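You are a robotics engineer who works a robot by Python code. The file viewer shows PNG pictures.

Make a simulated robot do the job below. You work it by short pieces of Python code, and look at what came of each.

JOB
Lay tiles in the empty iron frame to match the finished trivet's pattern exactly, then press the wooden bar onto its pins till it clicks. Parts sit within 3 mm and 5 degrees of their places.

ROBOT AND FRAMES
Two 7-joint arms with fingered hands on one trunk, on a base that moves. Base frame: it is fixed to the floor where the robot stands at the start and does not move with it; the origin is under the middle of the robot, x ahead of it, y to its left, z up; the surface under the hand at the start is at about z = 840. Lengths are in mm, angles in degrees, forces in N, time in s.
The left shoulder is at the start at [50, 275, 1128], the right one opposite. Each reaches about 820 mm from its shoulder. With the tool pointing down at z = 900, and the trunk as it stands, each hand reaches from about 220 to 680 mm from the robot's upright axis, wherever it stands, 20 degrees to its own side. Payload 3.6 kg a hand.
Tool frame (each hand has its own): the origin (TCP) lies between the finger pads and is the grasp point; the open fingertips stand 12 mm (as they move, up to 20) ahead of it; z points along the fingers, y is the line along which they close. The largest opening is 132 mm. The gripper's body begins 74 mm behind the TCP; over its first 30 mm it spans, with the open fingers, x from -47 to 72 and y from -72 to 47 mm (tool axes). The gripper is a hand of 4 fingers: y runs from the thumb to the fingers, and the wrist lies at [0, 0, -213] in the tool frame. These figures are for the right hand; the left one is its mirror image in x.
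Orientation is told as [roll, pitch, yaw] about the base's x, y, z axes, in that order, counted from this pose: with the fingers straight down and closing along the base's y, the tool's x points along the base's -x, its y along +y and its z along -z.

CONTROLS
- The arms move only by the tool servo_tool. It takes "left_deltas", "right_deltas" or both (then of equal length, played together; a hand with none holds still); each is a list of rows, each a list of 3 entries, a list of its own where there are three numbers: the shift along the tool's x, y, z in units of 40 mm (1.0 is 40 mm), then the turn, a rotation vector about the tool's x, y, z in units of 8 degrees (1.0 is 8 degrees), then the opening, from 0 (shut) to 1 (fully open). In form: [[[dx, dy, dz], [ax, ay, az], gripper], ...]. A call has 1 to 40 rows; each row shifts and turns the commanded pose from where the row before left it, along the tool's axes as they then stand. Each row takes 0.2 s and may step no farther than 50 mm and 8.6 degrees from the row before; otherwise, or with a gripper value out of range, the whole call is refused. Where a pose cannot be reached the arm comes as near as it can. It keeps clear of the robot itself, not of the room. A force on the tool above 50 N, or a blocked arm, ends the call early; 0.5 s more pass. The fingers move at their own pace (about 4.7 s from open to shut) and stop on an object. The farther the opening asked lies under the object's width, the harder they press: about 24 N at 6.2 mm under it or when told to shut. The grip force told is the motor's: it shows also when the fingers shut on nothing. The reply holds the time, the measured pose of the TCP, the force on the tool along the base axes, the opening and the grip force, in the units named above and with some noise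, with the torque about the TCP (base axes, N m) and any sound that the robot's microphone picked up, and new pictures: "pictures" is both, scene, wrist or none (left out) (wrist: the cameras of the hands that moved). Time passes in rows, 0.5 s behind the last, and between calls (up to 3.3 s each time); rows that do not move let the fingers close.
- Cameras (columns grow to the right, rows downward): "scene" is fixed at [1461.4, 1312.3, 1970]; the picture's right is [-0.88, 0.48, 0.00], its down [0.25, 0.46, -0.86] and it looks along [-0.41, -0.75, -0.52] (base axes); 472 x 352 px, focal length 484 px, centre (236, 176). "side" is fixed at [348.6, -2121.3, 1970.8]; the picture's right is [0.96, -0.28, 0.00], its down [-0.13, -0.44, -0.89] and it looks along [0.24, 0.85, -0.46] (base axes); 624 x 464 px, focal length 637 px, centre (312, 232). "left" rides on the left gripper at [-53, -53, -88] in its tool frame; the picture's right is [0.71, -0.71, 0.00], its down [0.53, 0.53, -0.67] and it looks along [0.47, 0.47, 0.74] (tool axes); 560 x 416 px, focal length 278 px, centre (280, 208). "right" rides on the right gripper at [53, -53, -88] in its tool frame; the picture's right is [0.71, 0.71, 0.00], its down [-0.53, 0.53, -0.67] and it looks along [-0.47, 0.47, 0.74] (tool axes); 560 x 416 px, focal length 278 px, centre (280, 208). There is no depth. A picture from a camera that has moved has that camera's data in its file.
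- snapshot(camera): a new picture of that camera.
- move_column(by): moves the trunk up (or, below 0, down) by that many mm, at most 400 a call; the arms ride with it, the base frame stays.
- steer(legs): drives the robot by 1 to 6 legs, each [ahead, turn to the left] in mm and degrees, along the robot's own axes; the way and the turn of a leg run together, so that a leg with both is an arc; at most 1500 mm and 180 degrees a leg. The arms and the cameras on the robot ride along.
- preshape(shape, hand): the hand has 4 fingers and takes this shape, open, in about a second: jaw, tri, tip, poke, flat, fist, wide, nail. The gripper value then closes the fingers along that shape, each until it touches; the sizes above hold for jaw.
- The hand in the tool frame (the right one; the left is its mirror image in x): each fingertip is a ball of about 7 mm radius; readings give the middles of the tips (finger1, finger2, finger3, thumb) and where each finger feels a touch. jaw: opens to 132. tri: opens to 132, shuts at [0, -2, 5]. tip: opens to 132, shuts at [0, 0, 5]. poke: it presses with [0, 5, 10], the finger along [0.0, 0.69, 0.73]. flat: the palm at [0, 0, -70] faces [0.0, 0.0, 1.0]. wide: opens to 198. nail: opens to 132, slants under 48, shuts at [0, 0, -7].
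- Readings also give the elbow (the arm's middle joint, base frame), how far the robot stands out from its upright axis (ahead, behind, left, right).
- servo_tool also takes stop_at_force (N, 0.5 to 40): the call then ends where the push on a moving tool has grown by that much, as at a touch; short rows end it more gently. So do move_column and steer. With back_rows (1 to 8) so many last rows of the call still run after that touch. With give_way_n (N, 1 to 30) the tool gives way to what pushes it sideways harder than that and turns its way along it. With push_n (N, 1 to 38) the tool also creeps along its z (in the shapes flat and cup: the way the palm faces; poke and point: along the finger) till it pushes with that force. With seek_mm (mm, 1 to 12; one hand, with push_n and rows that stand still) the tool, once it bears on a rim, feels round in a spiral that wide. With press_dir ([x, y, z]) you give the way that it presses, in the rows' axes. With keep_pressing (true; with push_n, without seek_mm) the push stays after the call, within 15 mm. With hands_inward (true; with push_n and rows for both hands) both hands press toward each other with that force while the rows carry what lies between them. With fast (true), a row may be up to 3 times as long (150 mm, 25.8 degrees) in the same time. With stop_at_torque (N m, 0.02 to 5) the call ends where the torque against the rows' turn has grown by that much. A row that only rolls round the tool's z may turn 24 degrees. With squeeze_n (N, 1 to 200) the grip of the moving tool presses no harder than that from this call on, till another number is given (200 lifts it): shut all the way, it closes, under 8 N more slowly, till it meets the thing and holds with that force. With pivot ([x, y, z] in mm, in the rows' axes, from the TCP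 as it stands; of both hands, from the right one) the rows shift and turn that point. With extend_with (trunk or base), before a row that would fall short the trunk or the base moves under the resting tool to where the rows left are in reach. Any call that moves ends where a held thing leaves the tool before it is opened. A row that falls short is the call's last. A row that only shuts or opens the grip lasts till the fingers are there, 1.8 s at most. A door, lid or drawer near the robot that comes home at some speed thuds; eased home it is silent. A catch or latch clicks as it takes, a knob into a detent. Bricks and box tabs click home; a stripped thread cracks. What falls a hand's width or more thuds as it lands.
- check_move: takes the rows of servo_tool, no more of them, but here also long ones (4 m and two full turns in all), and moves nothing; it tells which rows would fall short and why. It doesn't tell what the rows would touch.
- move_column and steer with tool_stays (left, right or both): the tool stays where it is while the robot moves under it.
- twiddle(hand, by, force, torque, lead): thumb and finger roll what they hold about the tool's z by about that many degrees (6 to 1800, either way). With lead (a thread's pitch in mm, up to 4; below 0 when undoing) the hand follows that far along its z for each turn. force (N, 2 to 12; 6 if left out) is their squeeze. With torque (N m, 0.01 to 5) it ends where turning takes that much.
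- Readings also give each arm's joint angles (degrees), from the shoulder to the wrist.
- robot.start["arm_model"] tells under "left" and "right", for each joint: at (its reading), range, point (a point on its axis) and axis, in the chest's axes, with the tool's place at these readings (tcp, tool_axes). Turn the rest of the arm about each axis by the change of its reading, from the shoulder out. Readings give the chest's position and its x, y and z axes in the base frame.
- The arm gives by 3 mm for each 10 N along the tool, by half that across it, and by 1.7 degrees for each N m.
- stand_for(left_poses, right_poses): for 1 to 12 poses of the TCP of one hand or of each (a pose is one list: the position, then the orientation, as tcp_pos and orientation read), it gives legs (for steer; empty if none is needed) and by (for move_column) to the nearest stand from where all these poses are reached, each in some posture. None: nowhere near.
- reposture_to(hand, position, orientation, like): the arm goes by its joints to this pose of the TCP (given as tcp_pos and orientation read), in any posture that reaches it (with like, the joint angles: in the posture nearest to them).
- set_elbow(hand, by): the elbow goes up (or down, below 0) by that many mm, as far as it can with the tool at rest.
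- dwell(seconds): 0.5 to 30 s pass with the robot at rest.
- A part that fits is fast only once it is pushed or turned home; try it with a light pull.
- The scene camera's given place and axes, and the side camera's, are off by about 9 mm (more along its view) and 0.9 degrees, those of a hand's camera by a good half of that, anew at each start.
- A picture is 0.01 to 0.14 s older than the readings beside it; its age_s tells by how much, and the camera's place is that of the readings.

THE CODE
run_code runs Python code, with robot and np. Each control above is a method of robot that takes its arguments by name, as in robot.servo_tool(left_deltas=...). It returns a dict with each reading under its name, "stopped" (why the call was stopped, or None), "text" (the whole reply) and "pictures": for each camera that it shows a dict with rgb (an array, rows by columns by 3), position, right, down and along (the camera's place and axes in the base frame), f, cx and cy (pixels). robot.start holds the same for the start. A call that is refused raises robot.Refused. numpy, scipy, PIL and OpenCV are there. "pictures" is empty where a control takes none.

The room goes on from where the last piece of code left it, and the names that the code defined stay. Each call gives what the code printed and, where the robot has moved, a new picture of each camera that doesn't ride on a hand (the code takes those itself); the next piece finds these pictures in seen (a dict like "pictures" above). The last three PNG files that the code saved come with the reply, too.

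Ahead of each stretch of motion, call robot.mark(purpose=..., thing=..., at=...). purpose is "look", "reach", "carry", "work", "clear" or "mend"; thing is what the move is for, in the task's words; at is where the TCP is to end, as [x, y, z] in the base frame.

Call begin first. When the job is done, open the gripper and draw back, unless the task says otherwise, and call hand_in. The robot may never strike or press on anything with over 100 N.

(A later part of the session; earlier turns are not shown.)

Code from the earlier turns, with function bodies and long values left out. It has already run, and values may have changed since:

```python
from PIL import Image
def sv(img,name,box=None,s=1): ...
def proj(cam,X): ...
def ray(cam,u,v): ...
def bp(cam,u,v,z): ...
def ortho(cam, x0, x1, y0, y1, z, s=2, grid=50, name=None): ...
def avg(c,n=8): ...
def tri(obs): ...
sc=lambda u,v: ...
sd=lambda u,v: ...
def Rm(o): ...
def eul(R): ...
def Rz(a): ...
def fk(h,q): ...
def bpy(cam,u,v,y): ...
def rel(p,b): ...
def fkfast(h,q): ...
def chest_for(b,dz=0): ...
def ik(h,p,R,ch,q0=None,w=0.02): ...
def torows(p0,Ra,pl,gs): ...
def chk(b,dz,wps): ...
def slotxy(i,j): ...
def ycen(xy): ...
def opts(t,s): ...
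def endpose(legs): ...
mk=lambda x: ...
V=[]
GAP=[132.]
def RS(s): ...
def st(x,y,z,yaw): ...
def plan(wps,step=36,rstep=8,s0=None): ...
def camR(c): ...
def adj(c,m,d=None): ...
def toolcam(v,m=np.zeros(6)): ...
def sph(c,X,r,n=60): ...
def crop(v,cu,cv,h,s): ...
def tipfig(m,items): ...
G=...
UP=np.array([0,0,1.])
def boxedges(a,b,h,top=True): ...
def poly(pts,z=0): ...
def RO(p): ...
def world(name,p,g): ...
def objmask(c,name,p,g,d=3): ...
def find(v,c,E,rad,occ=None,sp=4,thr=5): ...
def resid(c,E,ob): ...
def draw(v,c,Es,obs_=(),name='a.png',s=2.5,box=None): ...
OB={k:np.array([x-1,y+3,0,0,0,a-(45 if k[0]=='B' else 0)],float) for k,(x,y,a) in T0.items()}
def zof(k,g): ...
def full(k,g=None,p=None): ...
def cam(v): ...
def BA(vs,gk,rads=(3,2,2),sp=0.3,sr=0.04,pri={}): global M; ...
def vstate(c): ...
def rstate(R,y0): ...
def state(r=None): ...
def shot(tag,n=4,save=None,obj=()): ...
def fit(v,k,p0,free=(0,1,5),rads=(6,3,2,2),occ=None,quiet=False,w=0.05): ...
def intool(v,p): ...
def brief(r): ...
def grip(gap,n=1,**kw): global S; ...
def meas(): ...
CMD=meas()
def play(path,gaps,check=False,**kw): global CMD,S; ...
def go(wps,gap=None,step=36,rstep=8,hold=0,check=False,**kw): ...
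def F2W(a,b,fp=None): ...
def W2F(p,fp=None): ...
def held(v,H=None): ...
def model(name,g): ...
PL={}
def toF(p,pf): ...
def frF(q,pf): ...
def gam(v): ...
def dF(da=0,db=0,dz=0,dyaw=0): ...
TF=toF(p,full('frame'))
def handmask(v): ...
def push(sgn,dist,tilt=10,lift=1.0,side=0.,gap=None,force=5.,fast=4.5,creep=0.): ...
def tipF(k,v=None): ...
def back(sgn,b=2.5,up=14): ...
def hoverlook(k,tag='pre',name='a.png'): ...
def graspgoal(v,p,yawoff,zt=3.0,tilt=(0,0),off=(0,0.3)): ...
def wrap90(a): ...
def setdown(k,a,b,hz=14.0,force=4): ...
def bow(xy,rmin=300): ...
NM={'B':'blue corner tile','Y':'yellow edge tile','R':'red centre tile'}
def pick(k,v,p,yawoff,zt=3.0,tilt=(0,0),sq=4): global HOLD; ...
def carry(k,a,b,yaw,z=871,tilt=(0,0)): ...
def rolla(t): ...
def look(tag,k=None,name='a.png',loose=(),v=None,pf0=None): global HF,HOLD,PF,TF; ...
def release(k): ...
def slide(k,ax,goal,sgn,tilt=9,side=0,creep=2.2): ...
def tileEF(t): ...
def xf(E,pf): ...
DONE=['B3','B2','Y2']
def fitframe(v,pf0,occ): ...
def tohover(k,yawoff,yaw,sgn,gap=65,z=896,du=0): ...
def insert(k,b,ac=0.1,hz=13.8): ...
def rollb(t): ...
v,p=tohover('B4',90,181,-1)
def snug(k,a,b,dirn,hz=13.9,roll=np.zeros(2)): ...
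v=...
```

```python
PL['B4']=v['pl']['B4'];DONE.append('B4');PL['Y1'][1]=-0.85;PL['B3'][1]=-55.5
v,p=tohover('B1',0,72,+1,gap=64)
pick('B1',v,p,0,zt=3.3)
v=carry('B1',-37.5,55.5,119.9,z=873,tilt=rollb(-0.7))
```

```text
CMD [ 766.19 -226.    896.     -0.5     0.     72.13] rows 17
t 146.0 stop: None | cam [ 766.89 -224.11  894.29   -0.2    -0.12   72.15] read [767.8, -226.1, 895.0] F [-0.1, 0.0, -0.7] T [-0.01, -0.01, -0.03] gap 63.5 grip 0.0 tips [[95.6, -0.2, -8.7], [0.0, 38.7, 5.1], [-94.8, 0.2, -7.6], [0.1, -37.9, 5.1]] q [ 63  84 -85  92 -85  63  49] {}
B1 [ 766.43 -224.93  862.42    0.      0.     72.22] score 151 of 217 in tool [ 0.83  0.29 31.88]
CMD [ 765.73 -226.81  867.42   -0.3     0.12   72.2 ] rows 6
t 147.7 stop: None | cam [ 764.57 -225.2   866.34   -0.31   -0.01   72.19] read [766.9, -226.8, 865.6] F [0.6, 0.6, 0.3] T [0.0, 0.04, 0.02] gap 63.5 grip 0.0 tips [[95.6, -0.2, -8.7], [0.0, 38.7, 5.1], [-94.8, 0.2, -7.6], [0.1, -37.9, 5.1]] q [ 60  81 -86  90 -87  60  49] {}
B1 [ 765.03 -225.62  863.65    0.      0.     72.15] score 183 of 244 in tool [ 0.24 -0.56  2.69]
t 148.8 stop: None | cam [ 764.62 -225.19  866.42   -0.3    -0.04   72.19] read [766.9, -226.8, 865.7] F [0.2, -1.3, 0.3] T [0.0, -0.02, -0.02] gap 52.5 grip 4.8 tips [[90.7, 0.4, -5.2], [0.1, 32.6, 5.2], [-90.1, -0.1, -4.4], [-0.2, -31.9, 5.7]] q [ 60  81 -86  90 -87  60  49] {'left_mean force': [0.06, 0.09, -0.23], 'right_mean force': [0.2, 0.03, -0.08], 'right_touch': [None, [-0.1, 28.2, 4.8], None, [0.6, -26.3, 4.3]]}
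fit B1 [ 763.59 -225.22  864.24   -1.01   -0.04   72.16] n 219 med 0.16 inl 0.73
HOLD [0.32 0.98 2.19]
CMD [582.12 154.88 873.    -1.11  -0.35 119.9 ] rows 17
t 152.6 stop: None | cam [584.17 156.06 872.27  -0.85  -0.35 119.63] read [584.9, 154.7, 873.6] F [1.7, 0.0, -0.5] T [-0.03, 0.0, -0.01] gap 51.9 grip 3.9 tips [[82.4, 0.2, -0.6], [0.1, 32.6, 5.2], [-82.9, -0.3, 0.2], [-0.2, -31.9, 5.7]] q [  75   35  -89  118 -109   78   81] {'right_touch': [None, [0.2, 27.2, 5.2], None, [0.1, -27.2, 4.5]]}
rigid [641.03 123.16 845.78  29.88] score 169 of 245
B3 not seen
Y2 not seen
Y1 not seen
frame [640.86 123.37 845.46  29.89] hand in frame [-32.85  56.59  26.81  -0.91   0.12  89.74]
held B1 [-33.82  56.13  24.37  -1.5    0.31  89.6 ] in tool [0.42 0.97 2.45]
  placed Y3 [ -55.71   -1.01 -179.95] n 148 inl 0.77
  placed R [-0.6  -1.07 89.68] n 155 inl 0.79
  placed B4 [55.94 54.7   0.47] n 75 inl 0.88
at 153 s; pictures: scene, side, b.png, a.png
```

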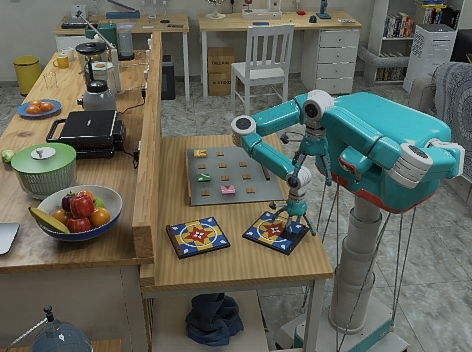

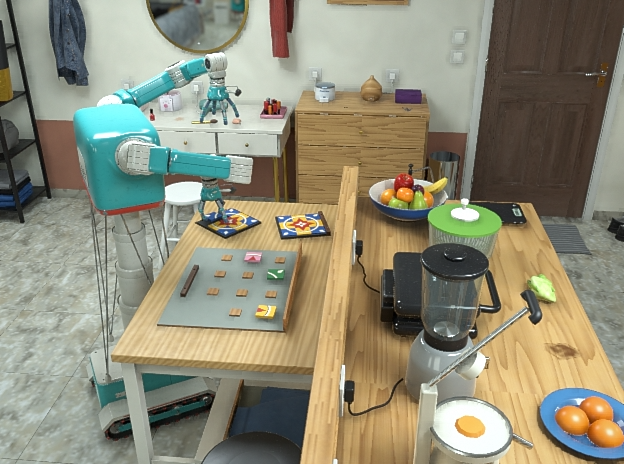

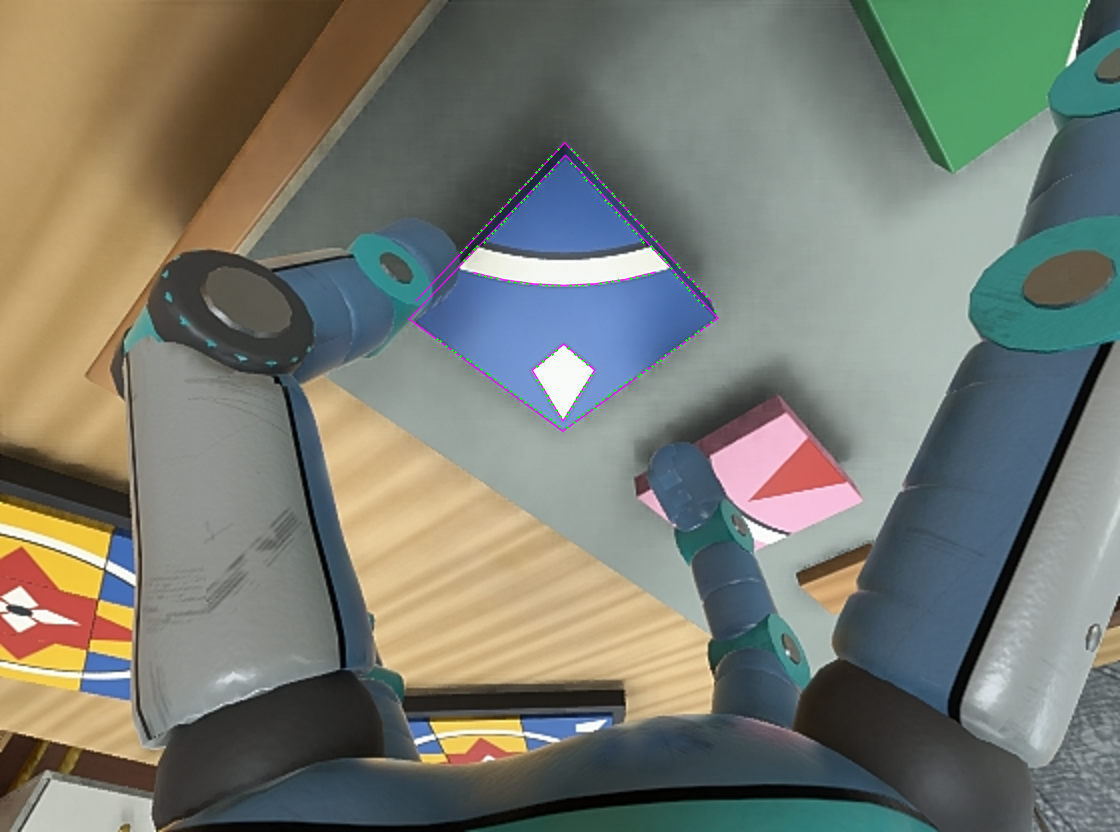

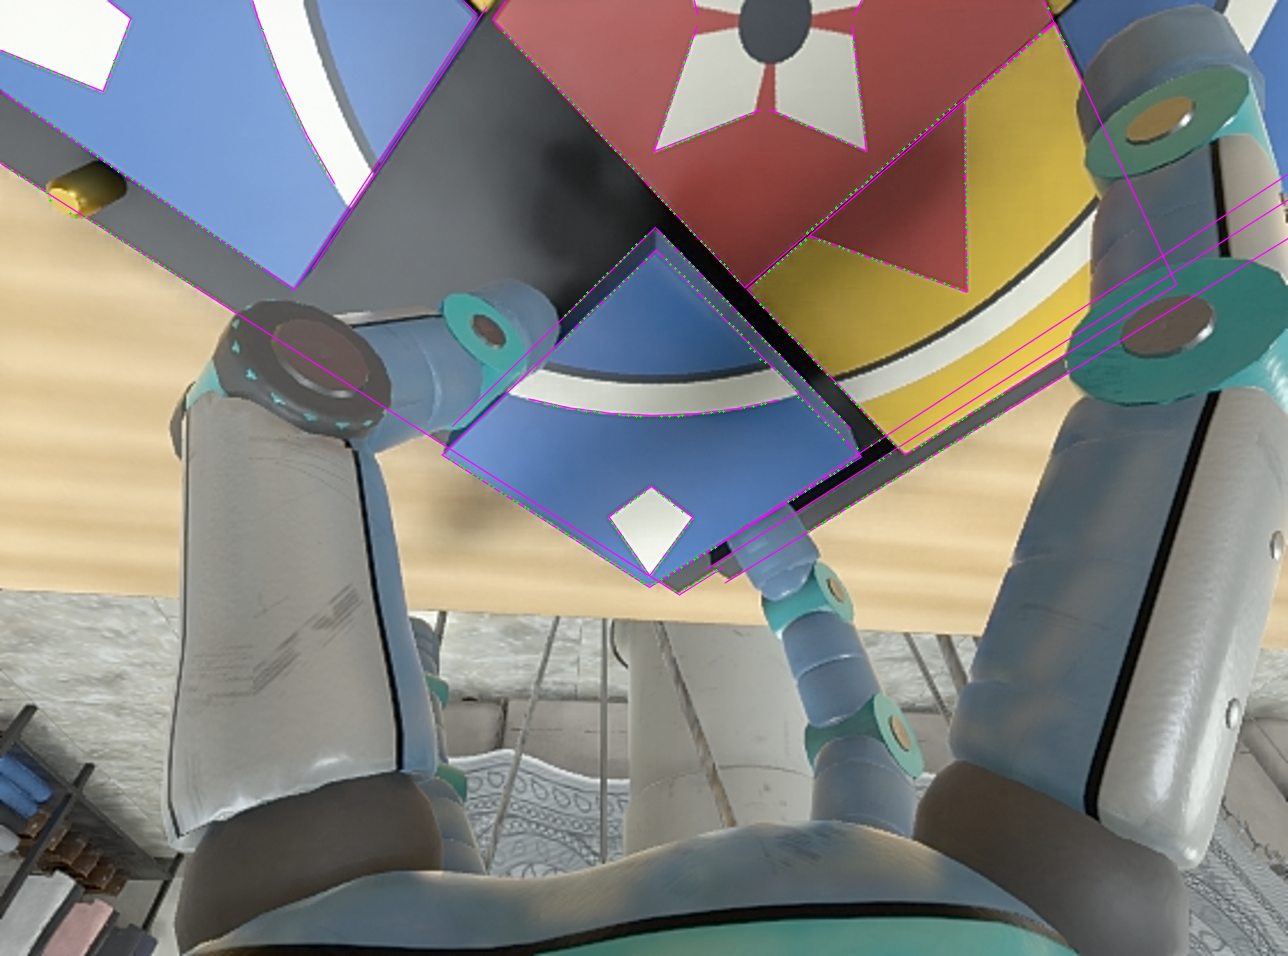

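```python
v=snug('B1',-38,54.0,(0,-1),hz=14.1,roll=rollb(-0.6))
if abs(TF[1]-v['pl']['Y3'][1]-54.9)<0.7 and TF[2]<14:
    release('B1');v=slide('B1',0,-55.8,-1,tilt=9,side=0.8)
```

```text
CMD [580.06 150.09 860.29  -1.63  -0.65 120.3 ] rows 6
t 154.0 stop: None | cam [580.27 151.6  860.    -1.1   -0.67 120.23] read [581.4, 150.6, 860.8] F [0.1, -0.7, -0.5] T [-0.02, 0.0, -0.01] gap 51.9 grip 4.1 tips [[82.4, 0.2, -0.6], [0.1, 32.6, 5.2], [-82.9, -0.3, 0.2], [-0.2, -31.9, 5.7]] q [  74   34  -91  118 -111   77   81] {'right_touch': [None, [0.3, 27.1, 5.4], None, [0.2, -26.8, 4.6]]}
rigid [640.92 122.6  845.69  29.9 ] score 205 of 304
B3 not seen
B2 not seen
Y2 not seen
Y1 not seen
frame [640.9  122.7  845.58  29.91] hand in frame [-38.14  55.29  14.43  -1.29  -0.04  90.32]
held B1 [-39.2   54.89  11.81  -1.57   0.32  90.15] in tool [0.34 1.06 2.63]
  placed Y3 [ -55.63   -0.91 -179.87] n 128 inl 0.70
  placed R [-0.61 -0.92 89.59] n 149 inl 0.71
  placed B4 [55.61 54.72  0.07] n 137 inl 0.70
at 154 s; pictures: scene, side, b.png
```

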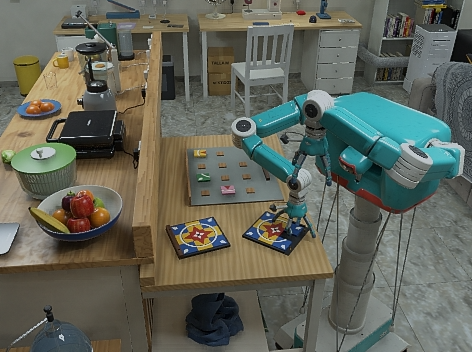

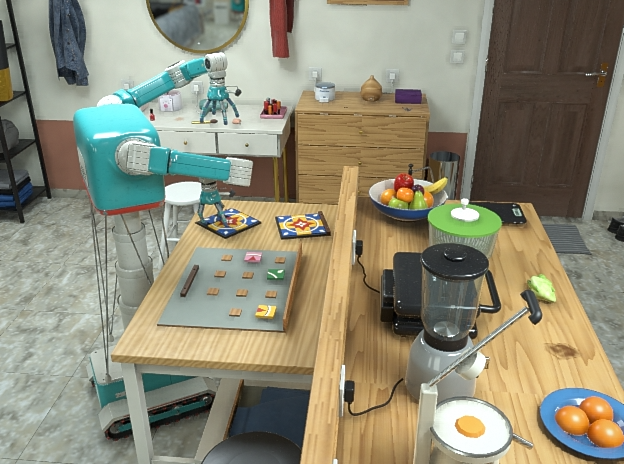

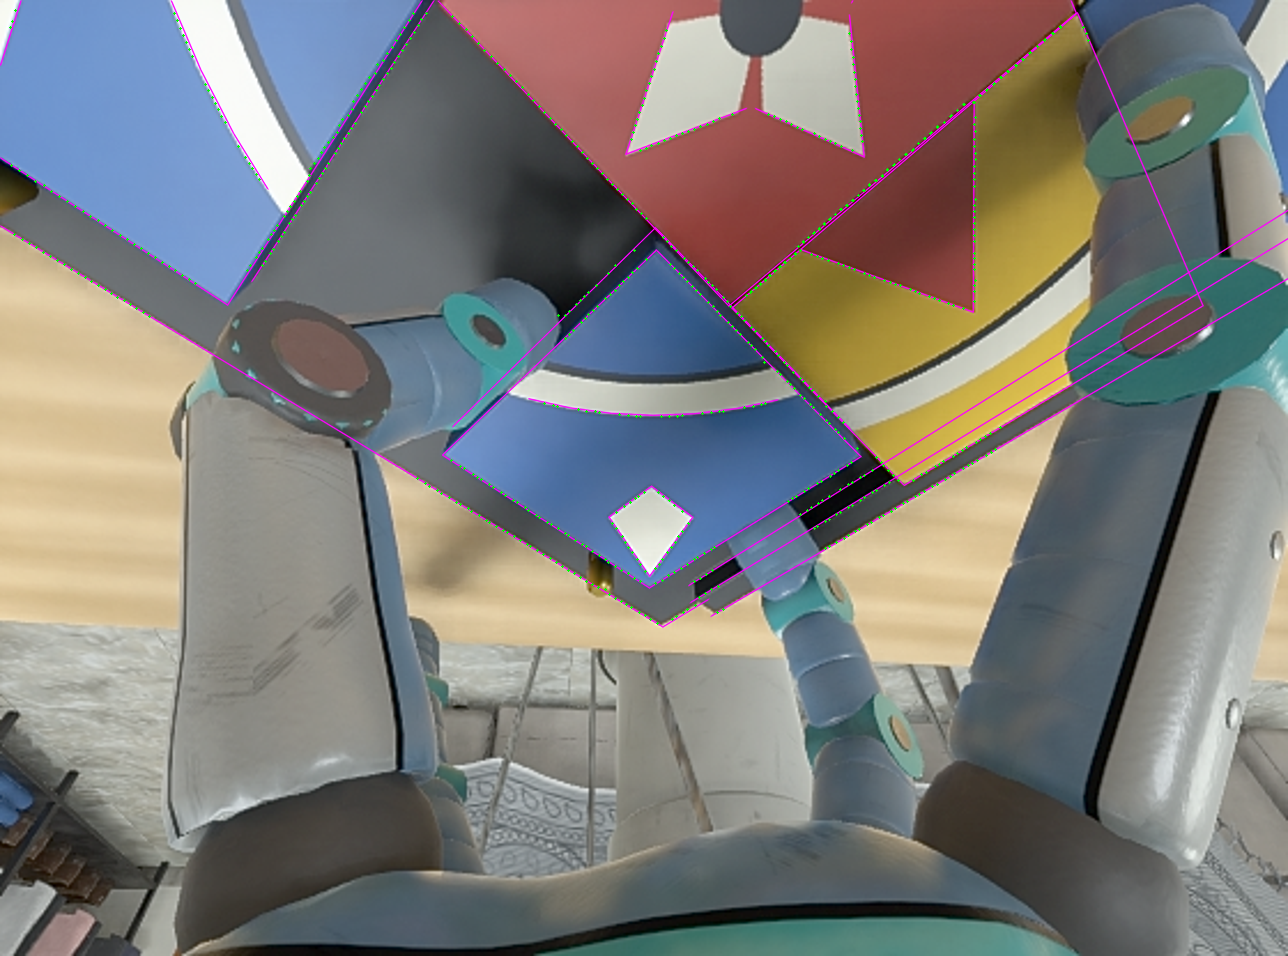

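```python
c=CMD+dF(0,-1.3,0);play([c,c,c],[47,47,60]);k='B1'
PL[k]=np.r_[TF[:2],G['h'],0,0,TF[5]];v=look('rel'+k,loose=[k],name=None);PL[k]=v['pl'][k]
v=slide('B1',0,-55.8,-1,tilt=9,side=0.8)
```

```text
CMD [580.71 148.96 860.29  -1.63  -0.65 120.3 ] rows 3
t 155.7 stop: None | cam [580.12 150.5  861.47  -0.99  -0.8  120.06] read [581.2, 148.8, 860.6] F [-0.5, 0.7, 0.2] T [0.01, 0.0, 0.01] gap 58.8 grip 0.0 tips [[92.6, 0.5, -7.1], [0.2, 36.0, 4.3], [-94.4, 0.0, -7.6], [0.3, -36.7, 5.2]] q [  73   35  -91  119 -111   77   81] {'left_mean force': [0.19, -0.1, -0.11], 'right_mean force': [-0.39, 0.38, -0.08]}
rigid [640.01 123.58 846.48  29.87] score 215 of 339
B3 not seen
Y2 not seen
Y1 not seen
frame [639.84 123.86 846.2   29.9 ] hand in frame [-38.49  52.87  15.27  -1.26  -0.2   90.16]
  placed B2 [ -55.4   -55.77 -180.04] n 22 inl 1.00
  placed Y3 [ -55.76   -1.08 -180.12] n 181 inl 0.74
  placed R [-0.71 -1.18 89.56] n 163 inl 0.66
  placed B4 [55.71 54.87 -0.1 ] n 122 inl 0.69
  placed B1 [-39.54  54.04  89.98] n 192 inl 0.89
CMD [562.68 137.6  865.13  -6.17   7.12 120.3 ] rows 11
t 158.3 stop: None | cam [562.08 138.86 867.09  -5.51   6.87 120.34] read [563.3, 138.9, 866.9] F [2.0, 1.3, -0.6] T [0.01, 0.01, 0.05] gap 61.2 grip 0.0 tips [[92.3, 0.2, -5.0], [0.2, 36.0, 4.3], [-96.3, -0.3, -9.7], [0.0, -37.8, 5.1]] q [  74   35  -89  117 -101   79   77] {'right_touch': [None, None, None, [0.5, -32.9, 5.8]]}
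rigid [639.94 122.63 846.64  29.83] score 187 of 270
B3 not seen
Y2 not seen
Y1 not seen
frame [639.8  122.94 846.52  29.89] hand in frame [-59.45  52.53  20.56  -1.36   8.71  90.45]
  placed B2 [ -55.96  -55.68 -179.99] n 37 inl 0.92
  placed Y3 [ -55.67   -1.03 -180.05] n 200 inl 0.81
  placed R [-0.47 -1.1  89.95] n 77 inl 0.71
  placed B4 [55.66 54.98  0.04] n 66 inl 0.70
  placed B1 [-55.77  54.85  89.91] n 166 inl 0.95
tip [-22.86  52.64   9.79]
at 158 s; pictures: scene, side, a.png
```

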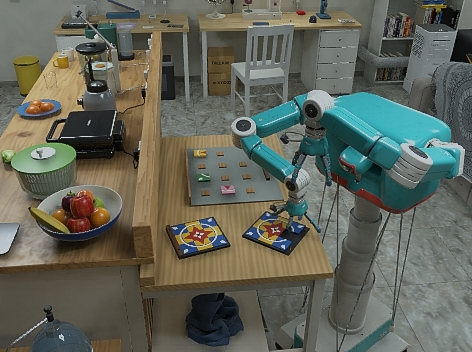

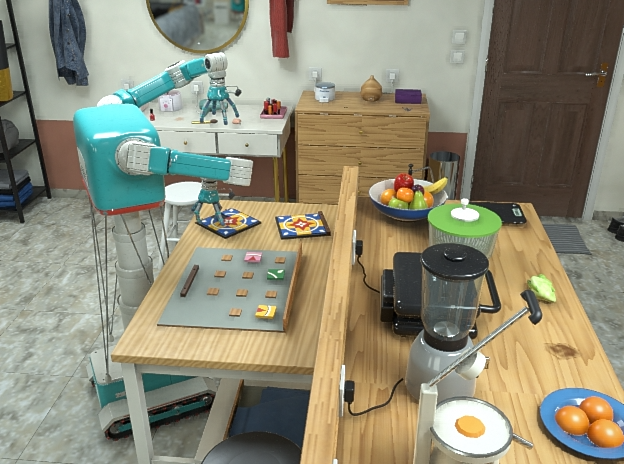

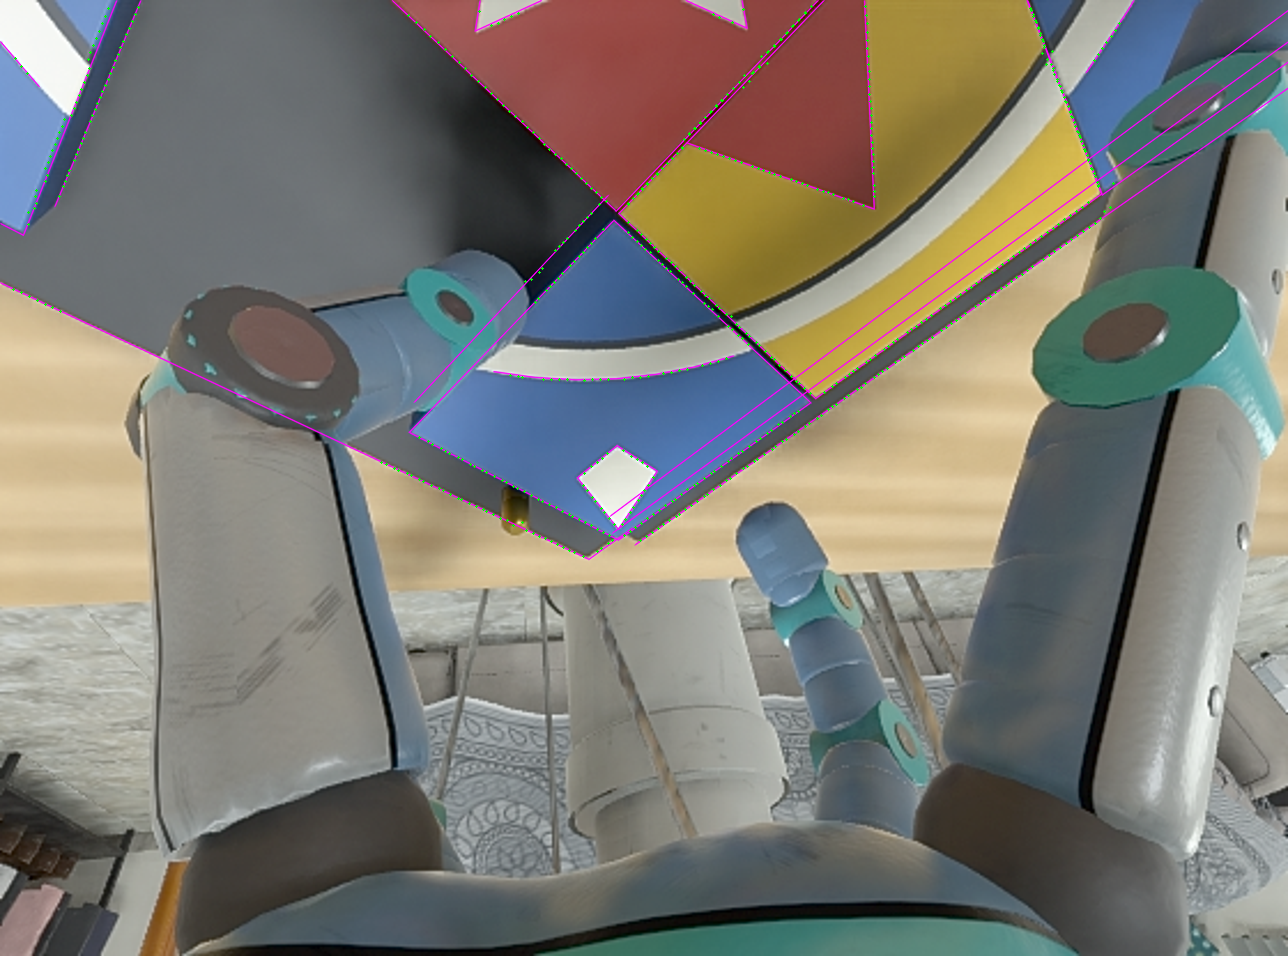

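```python
PL['B1']=v['pl']['B1'];DONE.append('B1');PL['Y3'][:2]=[-55.6,-0.9];PL['R'][1]=-0.95;PL['B2'][:2]=[-55.6,-55.6];OB['frame']=st(641.2,123.9,0,29.86)
v,p=tohover('Y4',90,66,-1,gap=64)
pick('Y4',v,p,90,zt=3.3)
v=carry('Y4',1.2,86,209.9,z=875,tilt=rolla(4))
```

```text
CMD [ 647.2  -534.83  896.     -0.5     0.     66.  ] rows 24
t 163.8 stop: None | cam [ 644.78 -532.81  892.69   -0.06   -0.08   65.99] read [645.3, -534.2, 894.3] F [-0.6, 0.4, 0.1] T [-0.01, 0.02, 0.01] gap 64.2 grip 0.0 tips [[92.3, 0.2, -5.0], [0.5, 38.7, 4.8], [-96.3, -0.3, -9.7], [0.2, -38.8, 4.6]] q [ 48  98 -98  57 -46  56 -11] {}
Y4 [ 649.14 -533.68  861.66    0.      0.    -23.95] score 185 of 201 in tool [-0.99 -4.28 31.03]
CMD [ 651.57 -535.7   868.27   -0.44    0.08   66.06] rows 6
t 165.8 stop: None | cam [ 649.97 -534.49  863.85   -0.18   -0.05   65.96] read [650.5, -535.7, 864.0] F [-0.7, 0.2, 0.0] T [-0.04, 0.0, -0.02] gap 64.2 grip 0.0 tips [[92.3, 0.2, -5.0], [0.5, 38.7, 4.8], [-96.3, -0.3, -9.7], [0.2, -38.8, 4.6]] q [ 44  93 -98  52 -43  55 -14] {}
Y4 [ 648.98 -534.11  862.28    0.      0.    -23.9 ] score 217 of 245 in tool [0.05 1.06 1.57]
CMD [ 651.57 -535.68  870.     -0.44    0.08   66.06] rows 3
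t 167.3 stop: None | cam [ 650.56 -534.02  865.08   -0.11   -0.19   66.05] read [651.9, -534.8, 866.6] F [-0.5, -0.9, 0.0] T [0.01, -0.02, -0.01] gap 52.2 grip 4.1 tips [[88.6, -0.7, -3.9], [-0.2, 31.6, 4.7], [-88.5, 0.6, -3.7], [0.3, -31.6, 4.6]] q [ 45  93 -98  52 -43  55 -13] {'left_mean force': [0.13, 0.11, 0.14], 'right_mean force': [0.02, -0.12, 0.16], 'right_touch': [None, [0.8, 27.5, 5.2], None, [0.1, -27.6, 5.0]]}
fit Y4 [ 649.87 -534.06  861.4    -0.07   -0.1   -23.86] n 201 med 0.09 inl 0.98
HOLD [0.32 0.63 3.67]
CMD [598.61 199.37 875.     1.49  -3.47 209.9 ] rows 27
t 173.1 stop: None | cam [596.86 202.08 876.95   1.92  -3.38 210.06] read [598.6, 200.9, 877.9] F [0.6, 0.1, -1.1] T [0.01, -0.01, 0.01] gap 52.2 grip 4.1 tips [[83.8, -0.2, 0.5], [-0.2, 31.6, 4.7], [-83.3, 0.0, 0.0], [0.3, -31.6, 4.6]] q [  80   29  -91  112 -109   74   -8] {'right_touch': [None, [0.9, 28.4, 5.2], None, [0.3, -26.9, 4.8]]}
rigid [640.44 124.99 846.06  29.88] score 216 of 269
B3 not seen
frame [640.3  124.82 845.94  29.95] hand in frame [  0.93  88.63  31.    -0.03  -3.88 180.1 ]
held Y4 [ 1.5  88.11 27.37 -0.5  -4.11 90.13] in tool [0.33 0.52 3.66]
  placed B2 [ -55.5   -55.63 -180.  ] n 30 inl 0.87
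  placed Y2 [ -0.25 -55.56 -89.98] n 25 inl 0.48
  placed Y1 [55.49 -0.88 -0.03] n 37 inl 0.89
  placed Y3 [ -55.63   -0.86 -180.14] n 62 inl 0.94
  placed R [-0.45 -0.93 89.9 ] n 86 inl 0.71
  placed B4 [55.97 54.63 -0.04] n 154 inl 0.88
  placed B1 [-55.55  54.94  90.1 ] n 114 inl 0.82
at 173 s; pictures: scene, side, b.png, a.png
```

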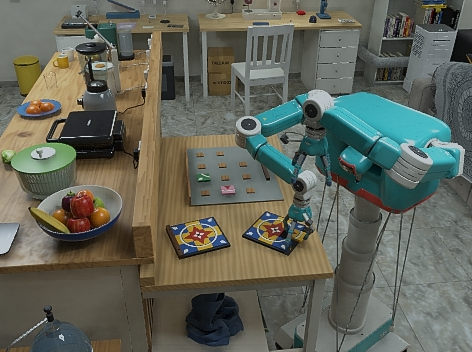

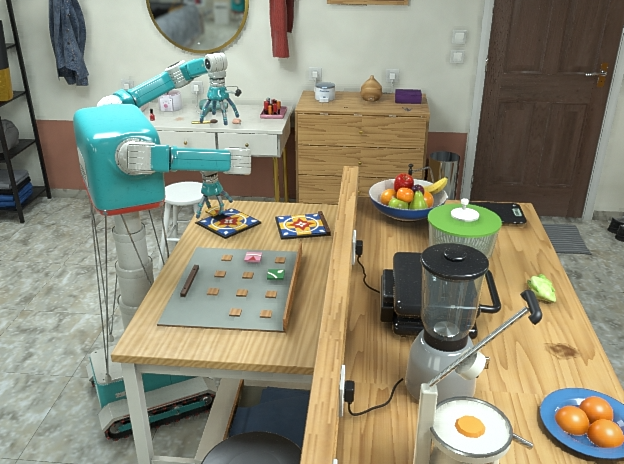

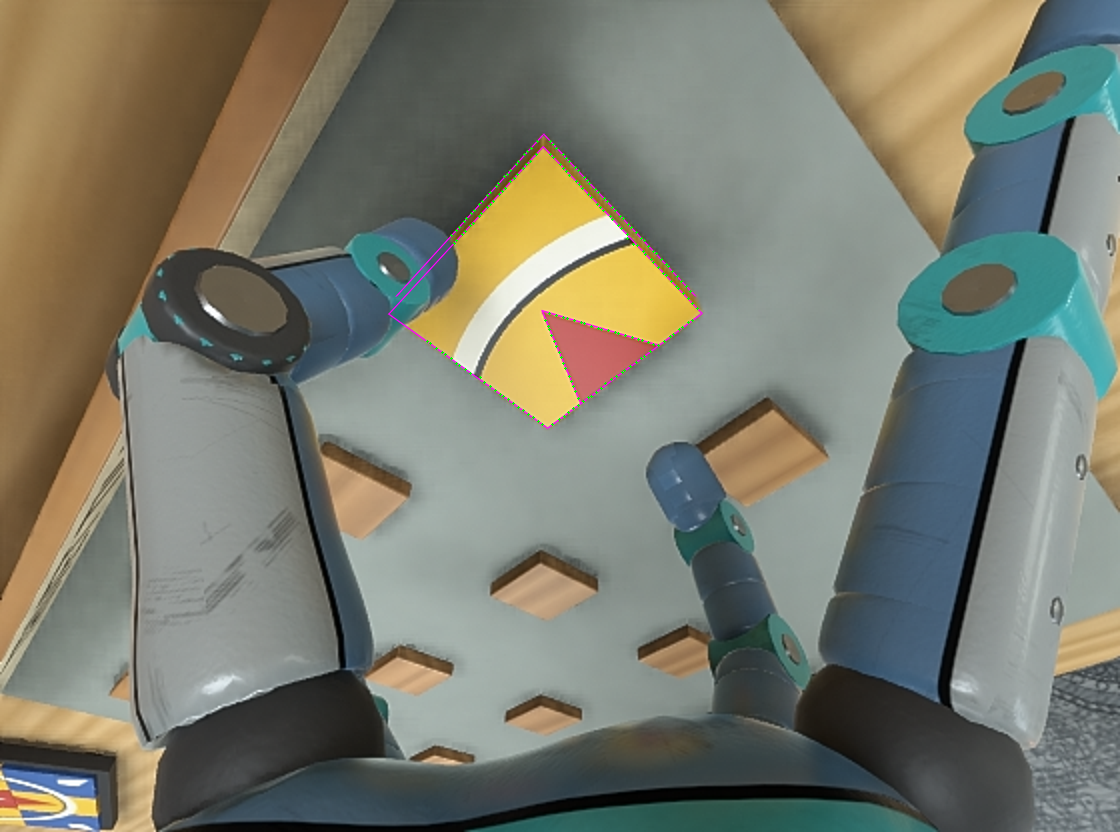

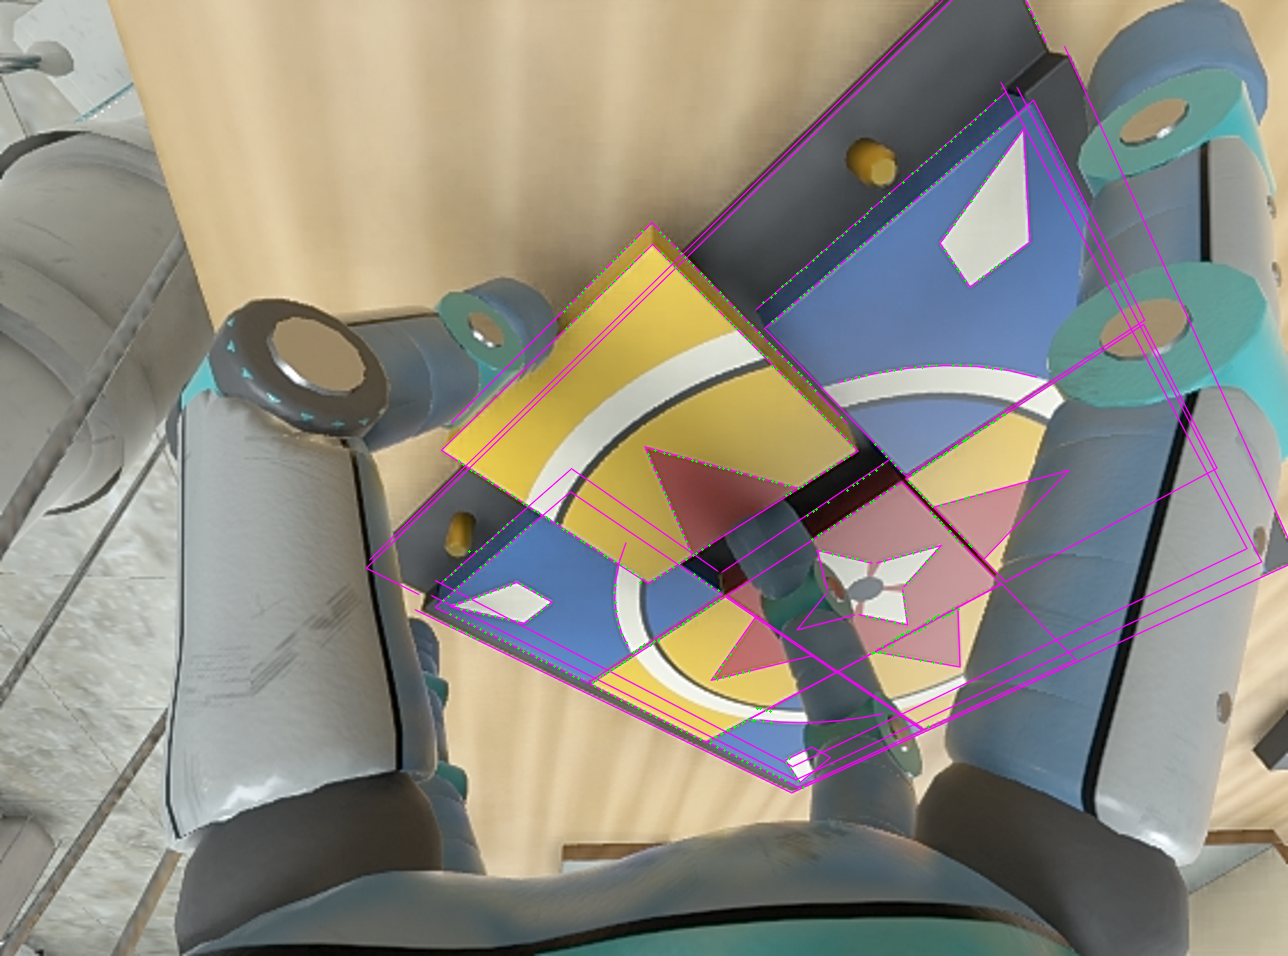

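```python
v=insert('Y4',85,-0.1,hz=14.4)
ac=(v['pl']['B4'][0]+v['pl']['B1'][0])/2
def slide(k,ax,goal,sgn,tilt=9,side=0,creep=2.2,hz=14.2):
    tip=tipF(1 if sgn>0 else 3);u=np.sign(goal-PL[k][ax]);e=PL[k][:2].copy();e[ax]=goal+3*u
    robot.mark(purpose='work',thing=NM[k[0]],at=[*F2W(*e),866])
    push(sgn,u*(goal-tip[ax])-27.35-5.3-0.7,tilt=tilt,lift=hz-HF[2],creep=creep,force=4,side=side)
    PL[k][ax]=goal;v=look('home'+k,loose=[k]);print('tip',tipF(1 if sgn>0 else 3));return v
if abs(TF[0]-ac)<1.3 and TF[2]+27*abs(np.radians(TF[4]))<15.8:
    release('Y4');v=slide('Y4',1,54.0,-1,tilt=10,side=0.5,hz=14.8)
```

```text
CMD [598.25 195.57 858.36  -0.25  -0.43 209.77] rows 7
t 174.9 stop: None | cam [597.41 197.97 860.3    0.19  -0.48 209.49] read [599.4, 196.1, 861.0] F [0.8, -0.2, 0.6] T [0.0, 0.02, 0.0] gap 52.2 grip 4.4 tips [[83.8, -0.2, 0.5], [-0.2, 31.6, 4.7], [-84.1, 0.8, -0.2], [0.3, -31.6, 4.6]] q [  78   28  -92  109 -106   73  -11] {'right_touch': [None, [0.0, 28.2, 5.3], [-82.7, 4.1, 3.3], [-0.3, -27.3, 5.1]]}
rigid [641.5  125.29 846.63  30.22] score 158 of 254
B3 not seen
frame [641.17 125.55 846.68  29.99] hand in frame [ -1.71  84.6   13.62  -0.08  -0.51 179.51]
held Y4 [-0.82 84.03 10.06 -0.41  0.43 90.03] in tool [0.86 0.56 3.56]
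  placed B2 [ -55.76  -55.51 -179.95] n 31 inl 0.45
  placed Y3 [ -55.42   -0.88 -180.17] n 66 inl 0.89
  placed R [-0.76 -1.   90.06] n 60 inl 0.82
  placed B4 [55.64 54.29 -0.01] n 109 inl 0.76
  placed B1 [-55.51  54.14  90.12] n 126 inl 0.92
t 176.1 stop: None | cam [596.74 199.9  860.02   0.21  -0.64 209.49] read [599.2, 196.1, 861.1] F [-0.1, -0.8, 0.0] T [-0.01, 0.04, 0.0] gap 58.8 grip 0.1 tips [[83.8, -0.2, 0.5], [-0.2, 35.9, 5.2], [-83.8, 0.2, -1.2], [-0.8, -36.1, 5.3]] q [  78   28  -92  109 -107   73  -10] {'left_mean force': [-0.09, -0.1, -0.14], 'right_mean force': [0.28, 0.21, -0.13]}
rigid [641.11 127.08 846.4   30.23] score 169 of 293
B3 not seen
frame [640.48 126.99 846.14  30.06] hand in frame [ -1.34  85.01  13.88  -0.14  -0.66 179.43]
  placed B2 [ -55.9   -55.79 -179.98] n 19 inl 0.84
  placed Y3 [ -55.7    -1.11 -180.23] n 69 inl 0.96
  placed R [-0.74 -1.24 89.91] n 62 inl 0.92
  placed B4 [55.87 54.22 -0.09] n 129 inl 0.84
  placed B1 [-55.31  54.1   90.07] n 168 inl 0.82
  placed Y4 [-0.32 84.5  90.12] n 214 inl 0.94
6dof [-0.41 84.39  8.34 -0.08  0.13 90.11]
CMD [615.62 166.18 865.71  -8.93  -5.39 209.77] rows 14
t 179.3 stop: None | cam [614.84 168.65 868.41  -8.38  -5.28 209.65] read [614.7, 167.5, 868.2] F [-0.3, 0.7, -1.0] T [0.01, 0.01, -0.02] gap 60.3 grip 0.0 tips [[93.3, 0.4, -8.2], [-0.2, 35.9, 5.2], [-96.4, 0.4, -9.1], [-0.1, -37.9, 4.6]] q [  82   28  -95  109 -106   80   -9] {'right_touch': [None, None, None, [-0.4, -31.6, 7.1]]}
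rigid [641.6  124.65 847.17  29.95] score 259 of 413
frame [641.66 124.46 847.05  29.86] hand in frame [ -1.26  51.67  21.36  -9.9   -0.41 179.79]
  placed B3 [ 54.61 -55.1  -89.96] n 21 inl 1.00
  placed B2 [ -55.73  -55.64 -179.77] n 56 inl 0.61
  placed Y2 [ -0.15 -55.95 -90.07] n 60 inl 0.60
  placed Y1 [55.5  -0.65  0.17] n 122 inl 0.93
  placed Y3 [ -55.64   -0.86 -180.08] n 99 inl 0.90
  placed R [-0.59 -0.9  90.11] n 119 inl 0.54
  placed B4 [55.69 54.88 -0.02] n 223 inl 0.64
  placed B1 [-54.52  54.31  90.12] n 91 inl 0.56
  placed Y4 [ 0.23 54.07 89.94] n 172 inl 0.84
tip [-1.17 88.22 10.31]
at 179 s; pictures: scene, side, b.png, a.png
```

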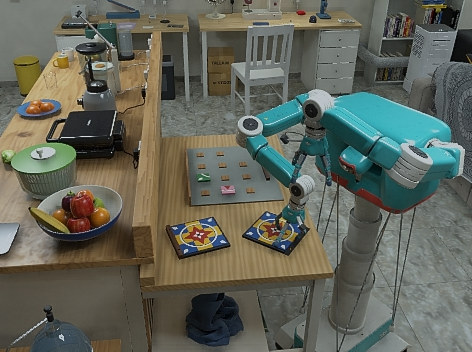

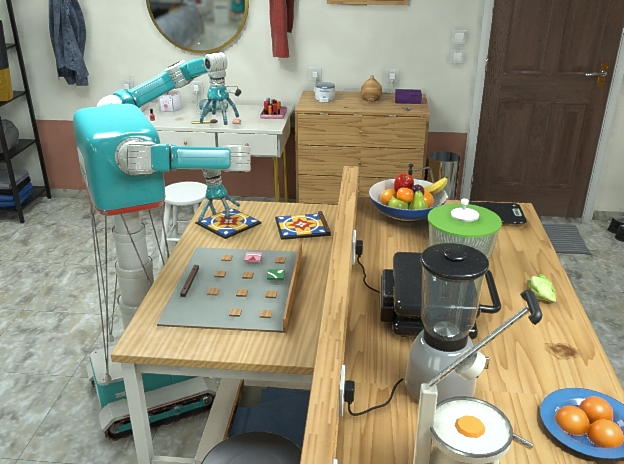

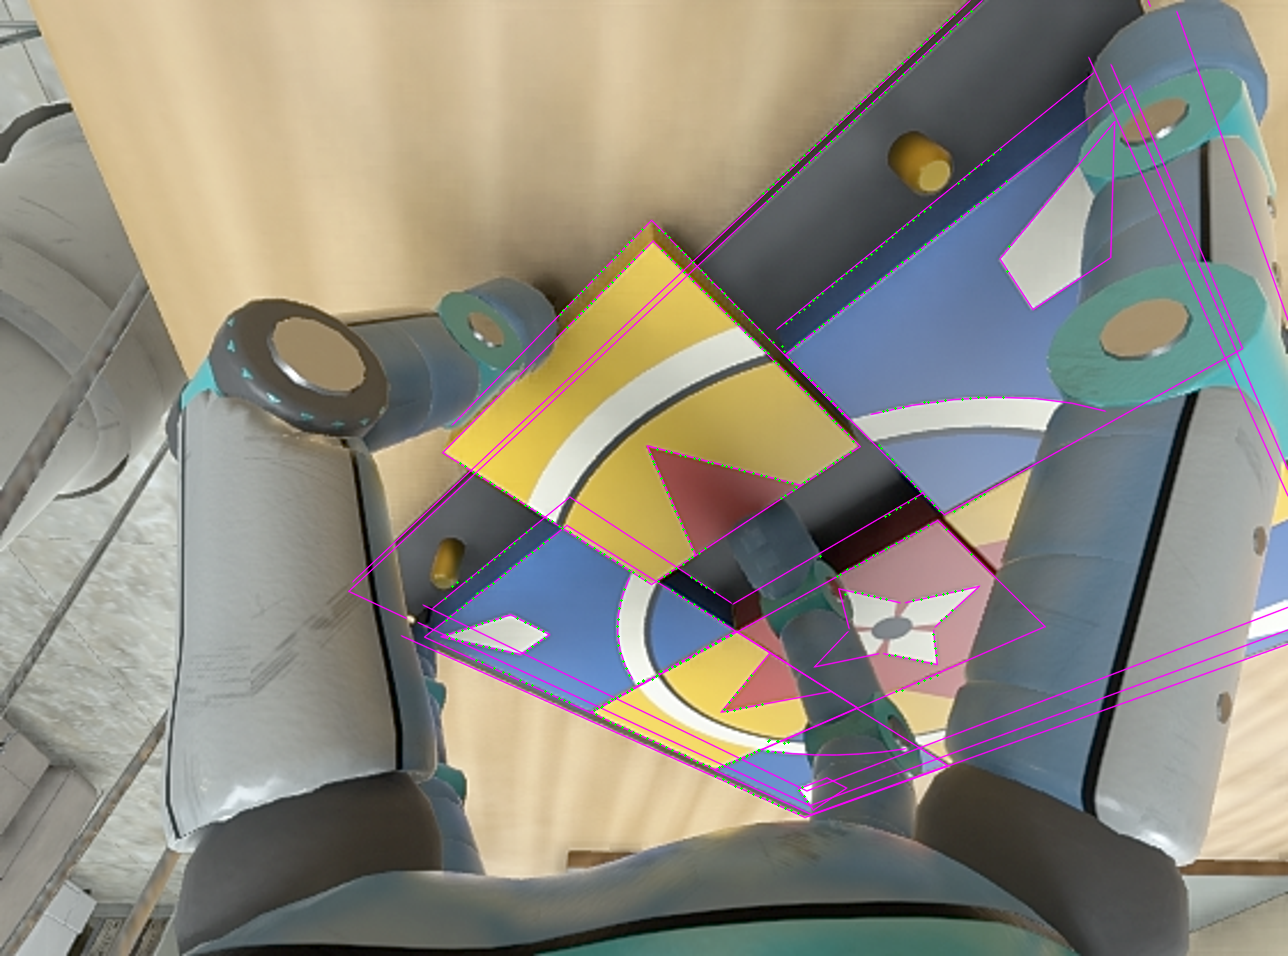

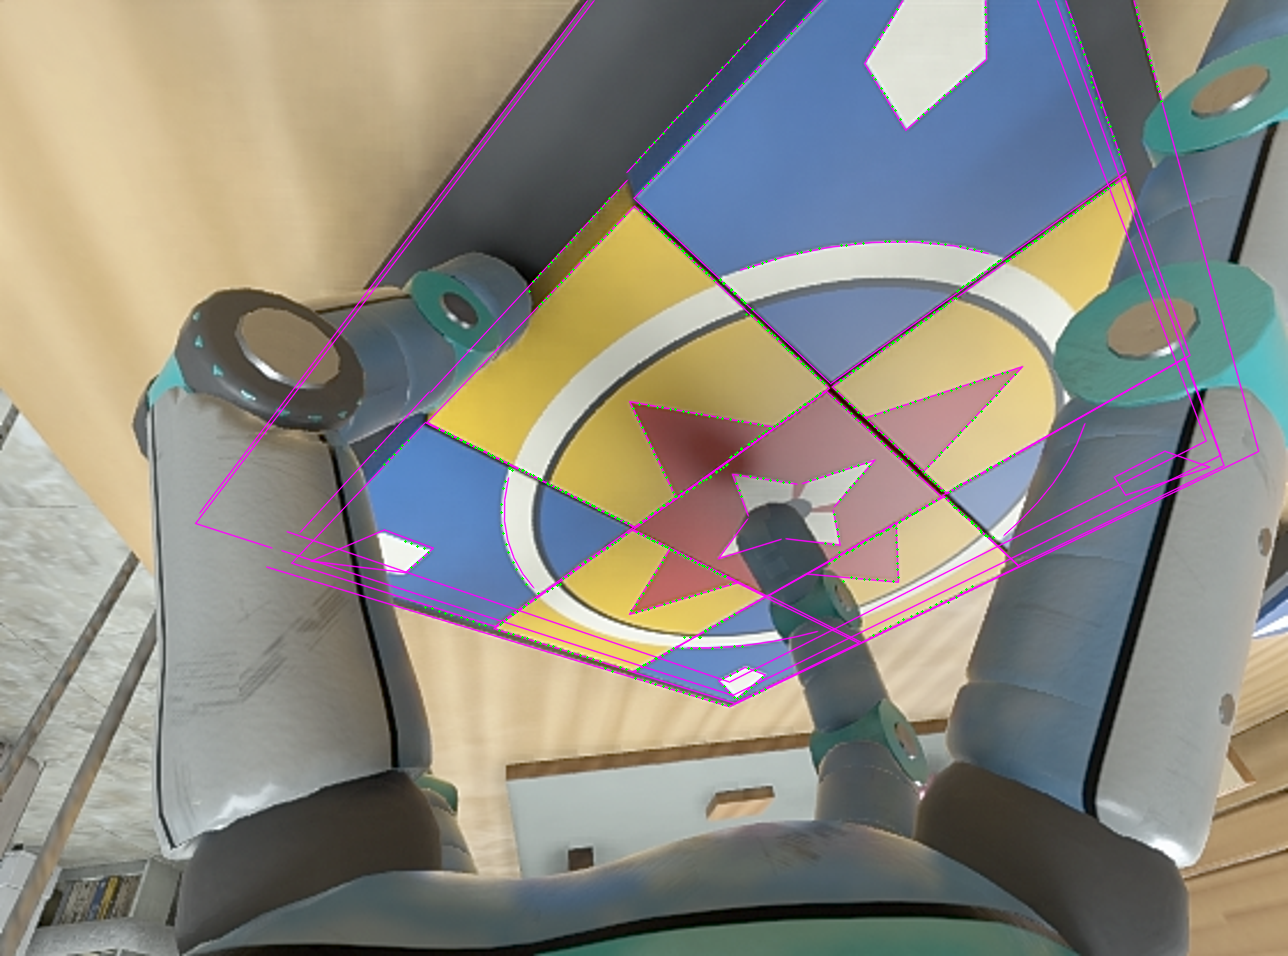

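```python
PL['Y4']=v['pl']['Y4'];DONE.append('Y4');PL['B1'][:2]=[-54.9,54.25]
def byt(t): return [x for x in V if x['tag']==t][-1]
def camF(v):
    c=dict(cam(v));pf=v['pf'];R=Rz(-pf[5]);c['position']=R@(c['position']-pf[:3])
    for k in['right','down','along']:c[k]=R@c[k]
    return c
print(tri([(camF(byt(t)),u/2.3,w/2.3) for t,u,w in[('lowY1',302,75),('downY1',288,133),('lowY4',882,173),('inY4',934,177)]]))
print(tri([(camF(byt(t)),u/2.3,w/2.3) for t,u,w in[('lowY1',58,508),('lowY4',458,549),('inY4',443,582),('lowY3',300,191),('downY3',245,177)]]))
# bar top views
ims=[]
for t in['way1','preB3','atB3','preY2']:
    vv=byt(t);pb,ob=fit(vv,'bar',full('bar'),free=(0,1,5),rads=(5,3,2));c=dict(cam(vv));R=Rz(-pb[5]);c['position']=R@(c['position']-pb[:3])
    for k in['right','down','along']:c[k]=R@c[k]
    ims.append(ortho(c,-100,100,-15,15,0,7,grid=10))
Image.fromarray(np.vstack(ims)).save('a.png')
a=ortho(camF(byt('downY1')),45,95,72,108,0,14,grid=5);b=ortho(camF(byt('lowY4')),45,95,72,108,0,14,grid=5);Image.fromarray(np.hstack([a,b])).save('b.png')
sv(V[1]['rgb'],'c.png',(150,130,260,240),8)
```

```text
(array([59.75, 91.02, 10.89]), [array([ 0.4, -0.4]), array([-0.4,  0.9]), array([-0.1,  0.6]), array([ 0.2, -1.2])])
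(array([-60.57,  90.9 ,   9.6 ]), [array([0.4, 0.5]), array([-0.6,  0.7]), array([-0.9, -0.2]), array([ 0.7, -0.4]), array([ 1.5, -1. ])])
fit bar [ 446.12 -280.46  861.63    0.      0.     69.12] n 219 med 0.06 inl 1.00
fit bar [ 446.09 -280.49  861.63    0.      0.     69.15] n 188 med 0.04 inl 0.97
fit bar [ 446.15 -280.37  861.63    0.      0.     69.16] n 183 med 0.05 inl 0.99
fit bar [ 447.73 -278.45  861.63    0.      0.     69.21] n 184 med 0.05 inl 1.00
at 179 s; pictures: a.png, b.png, c.png
```

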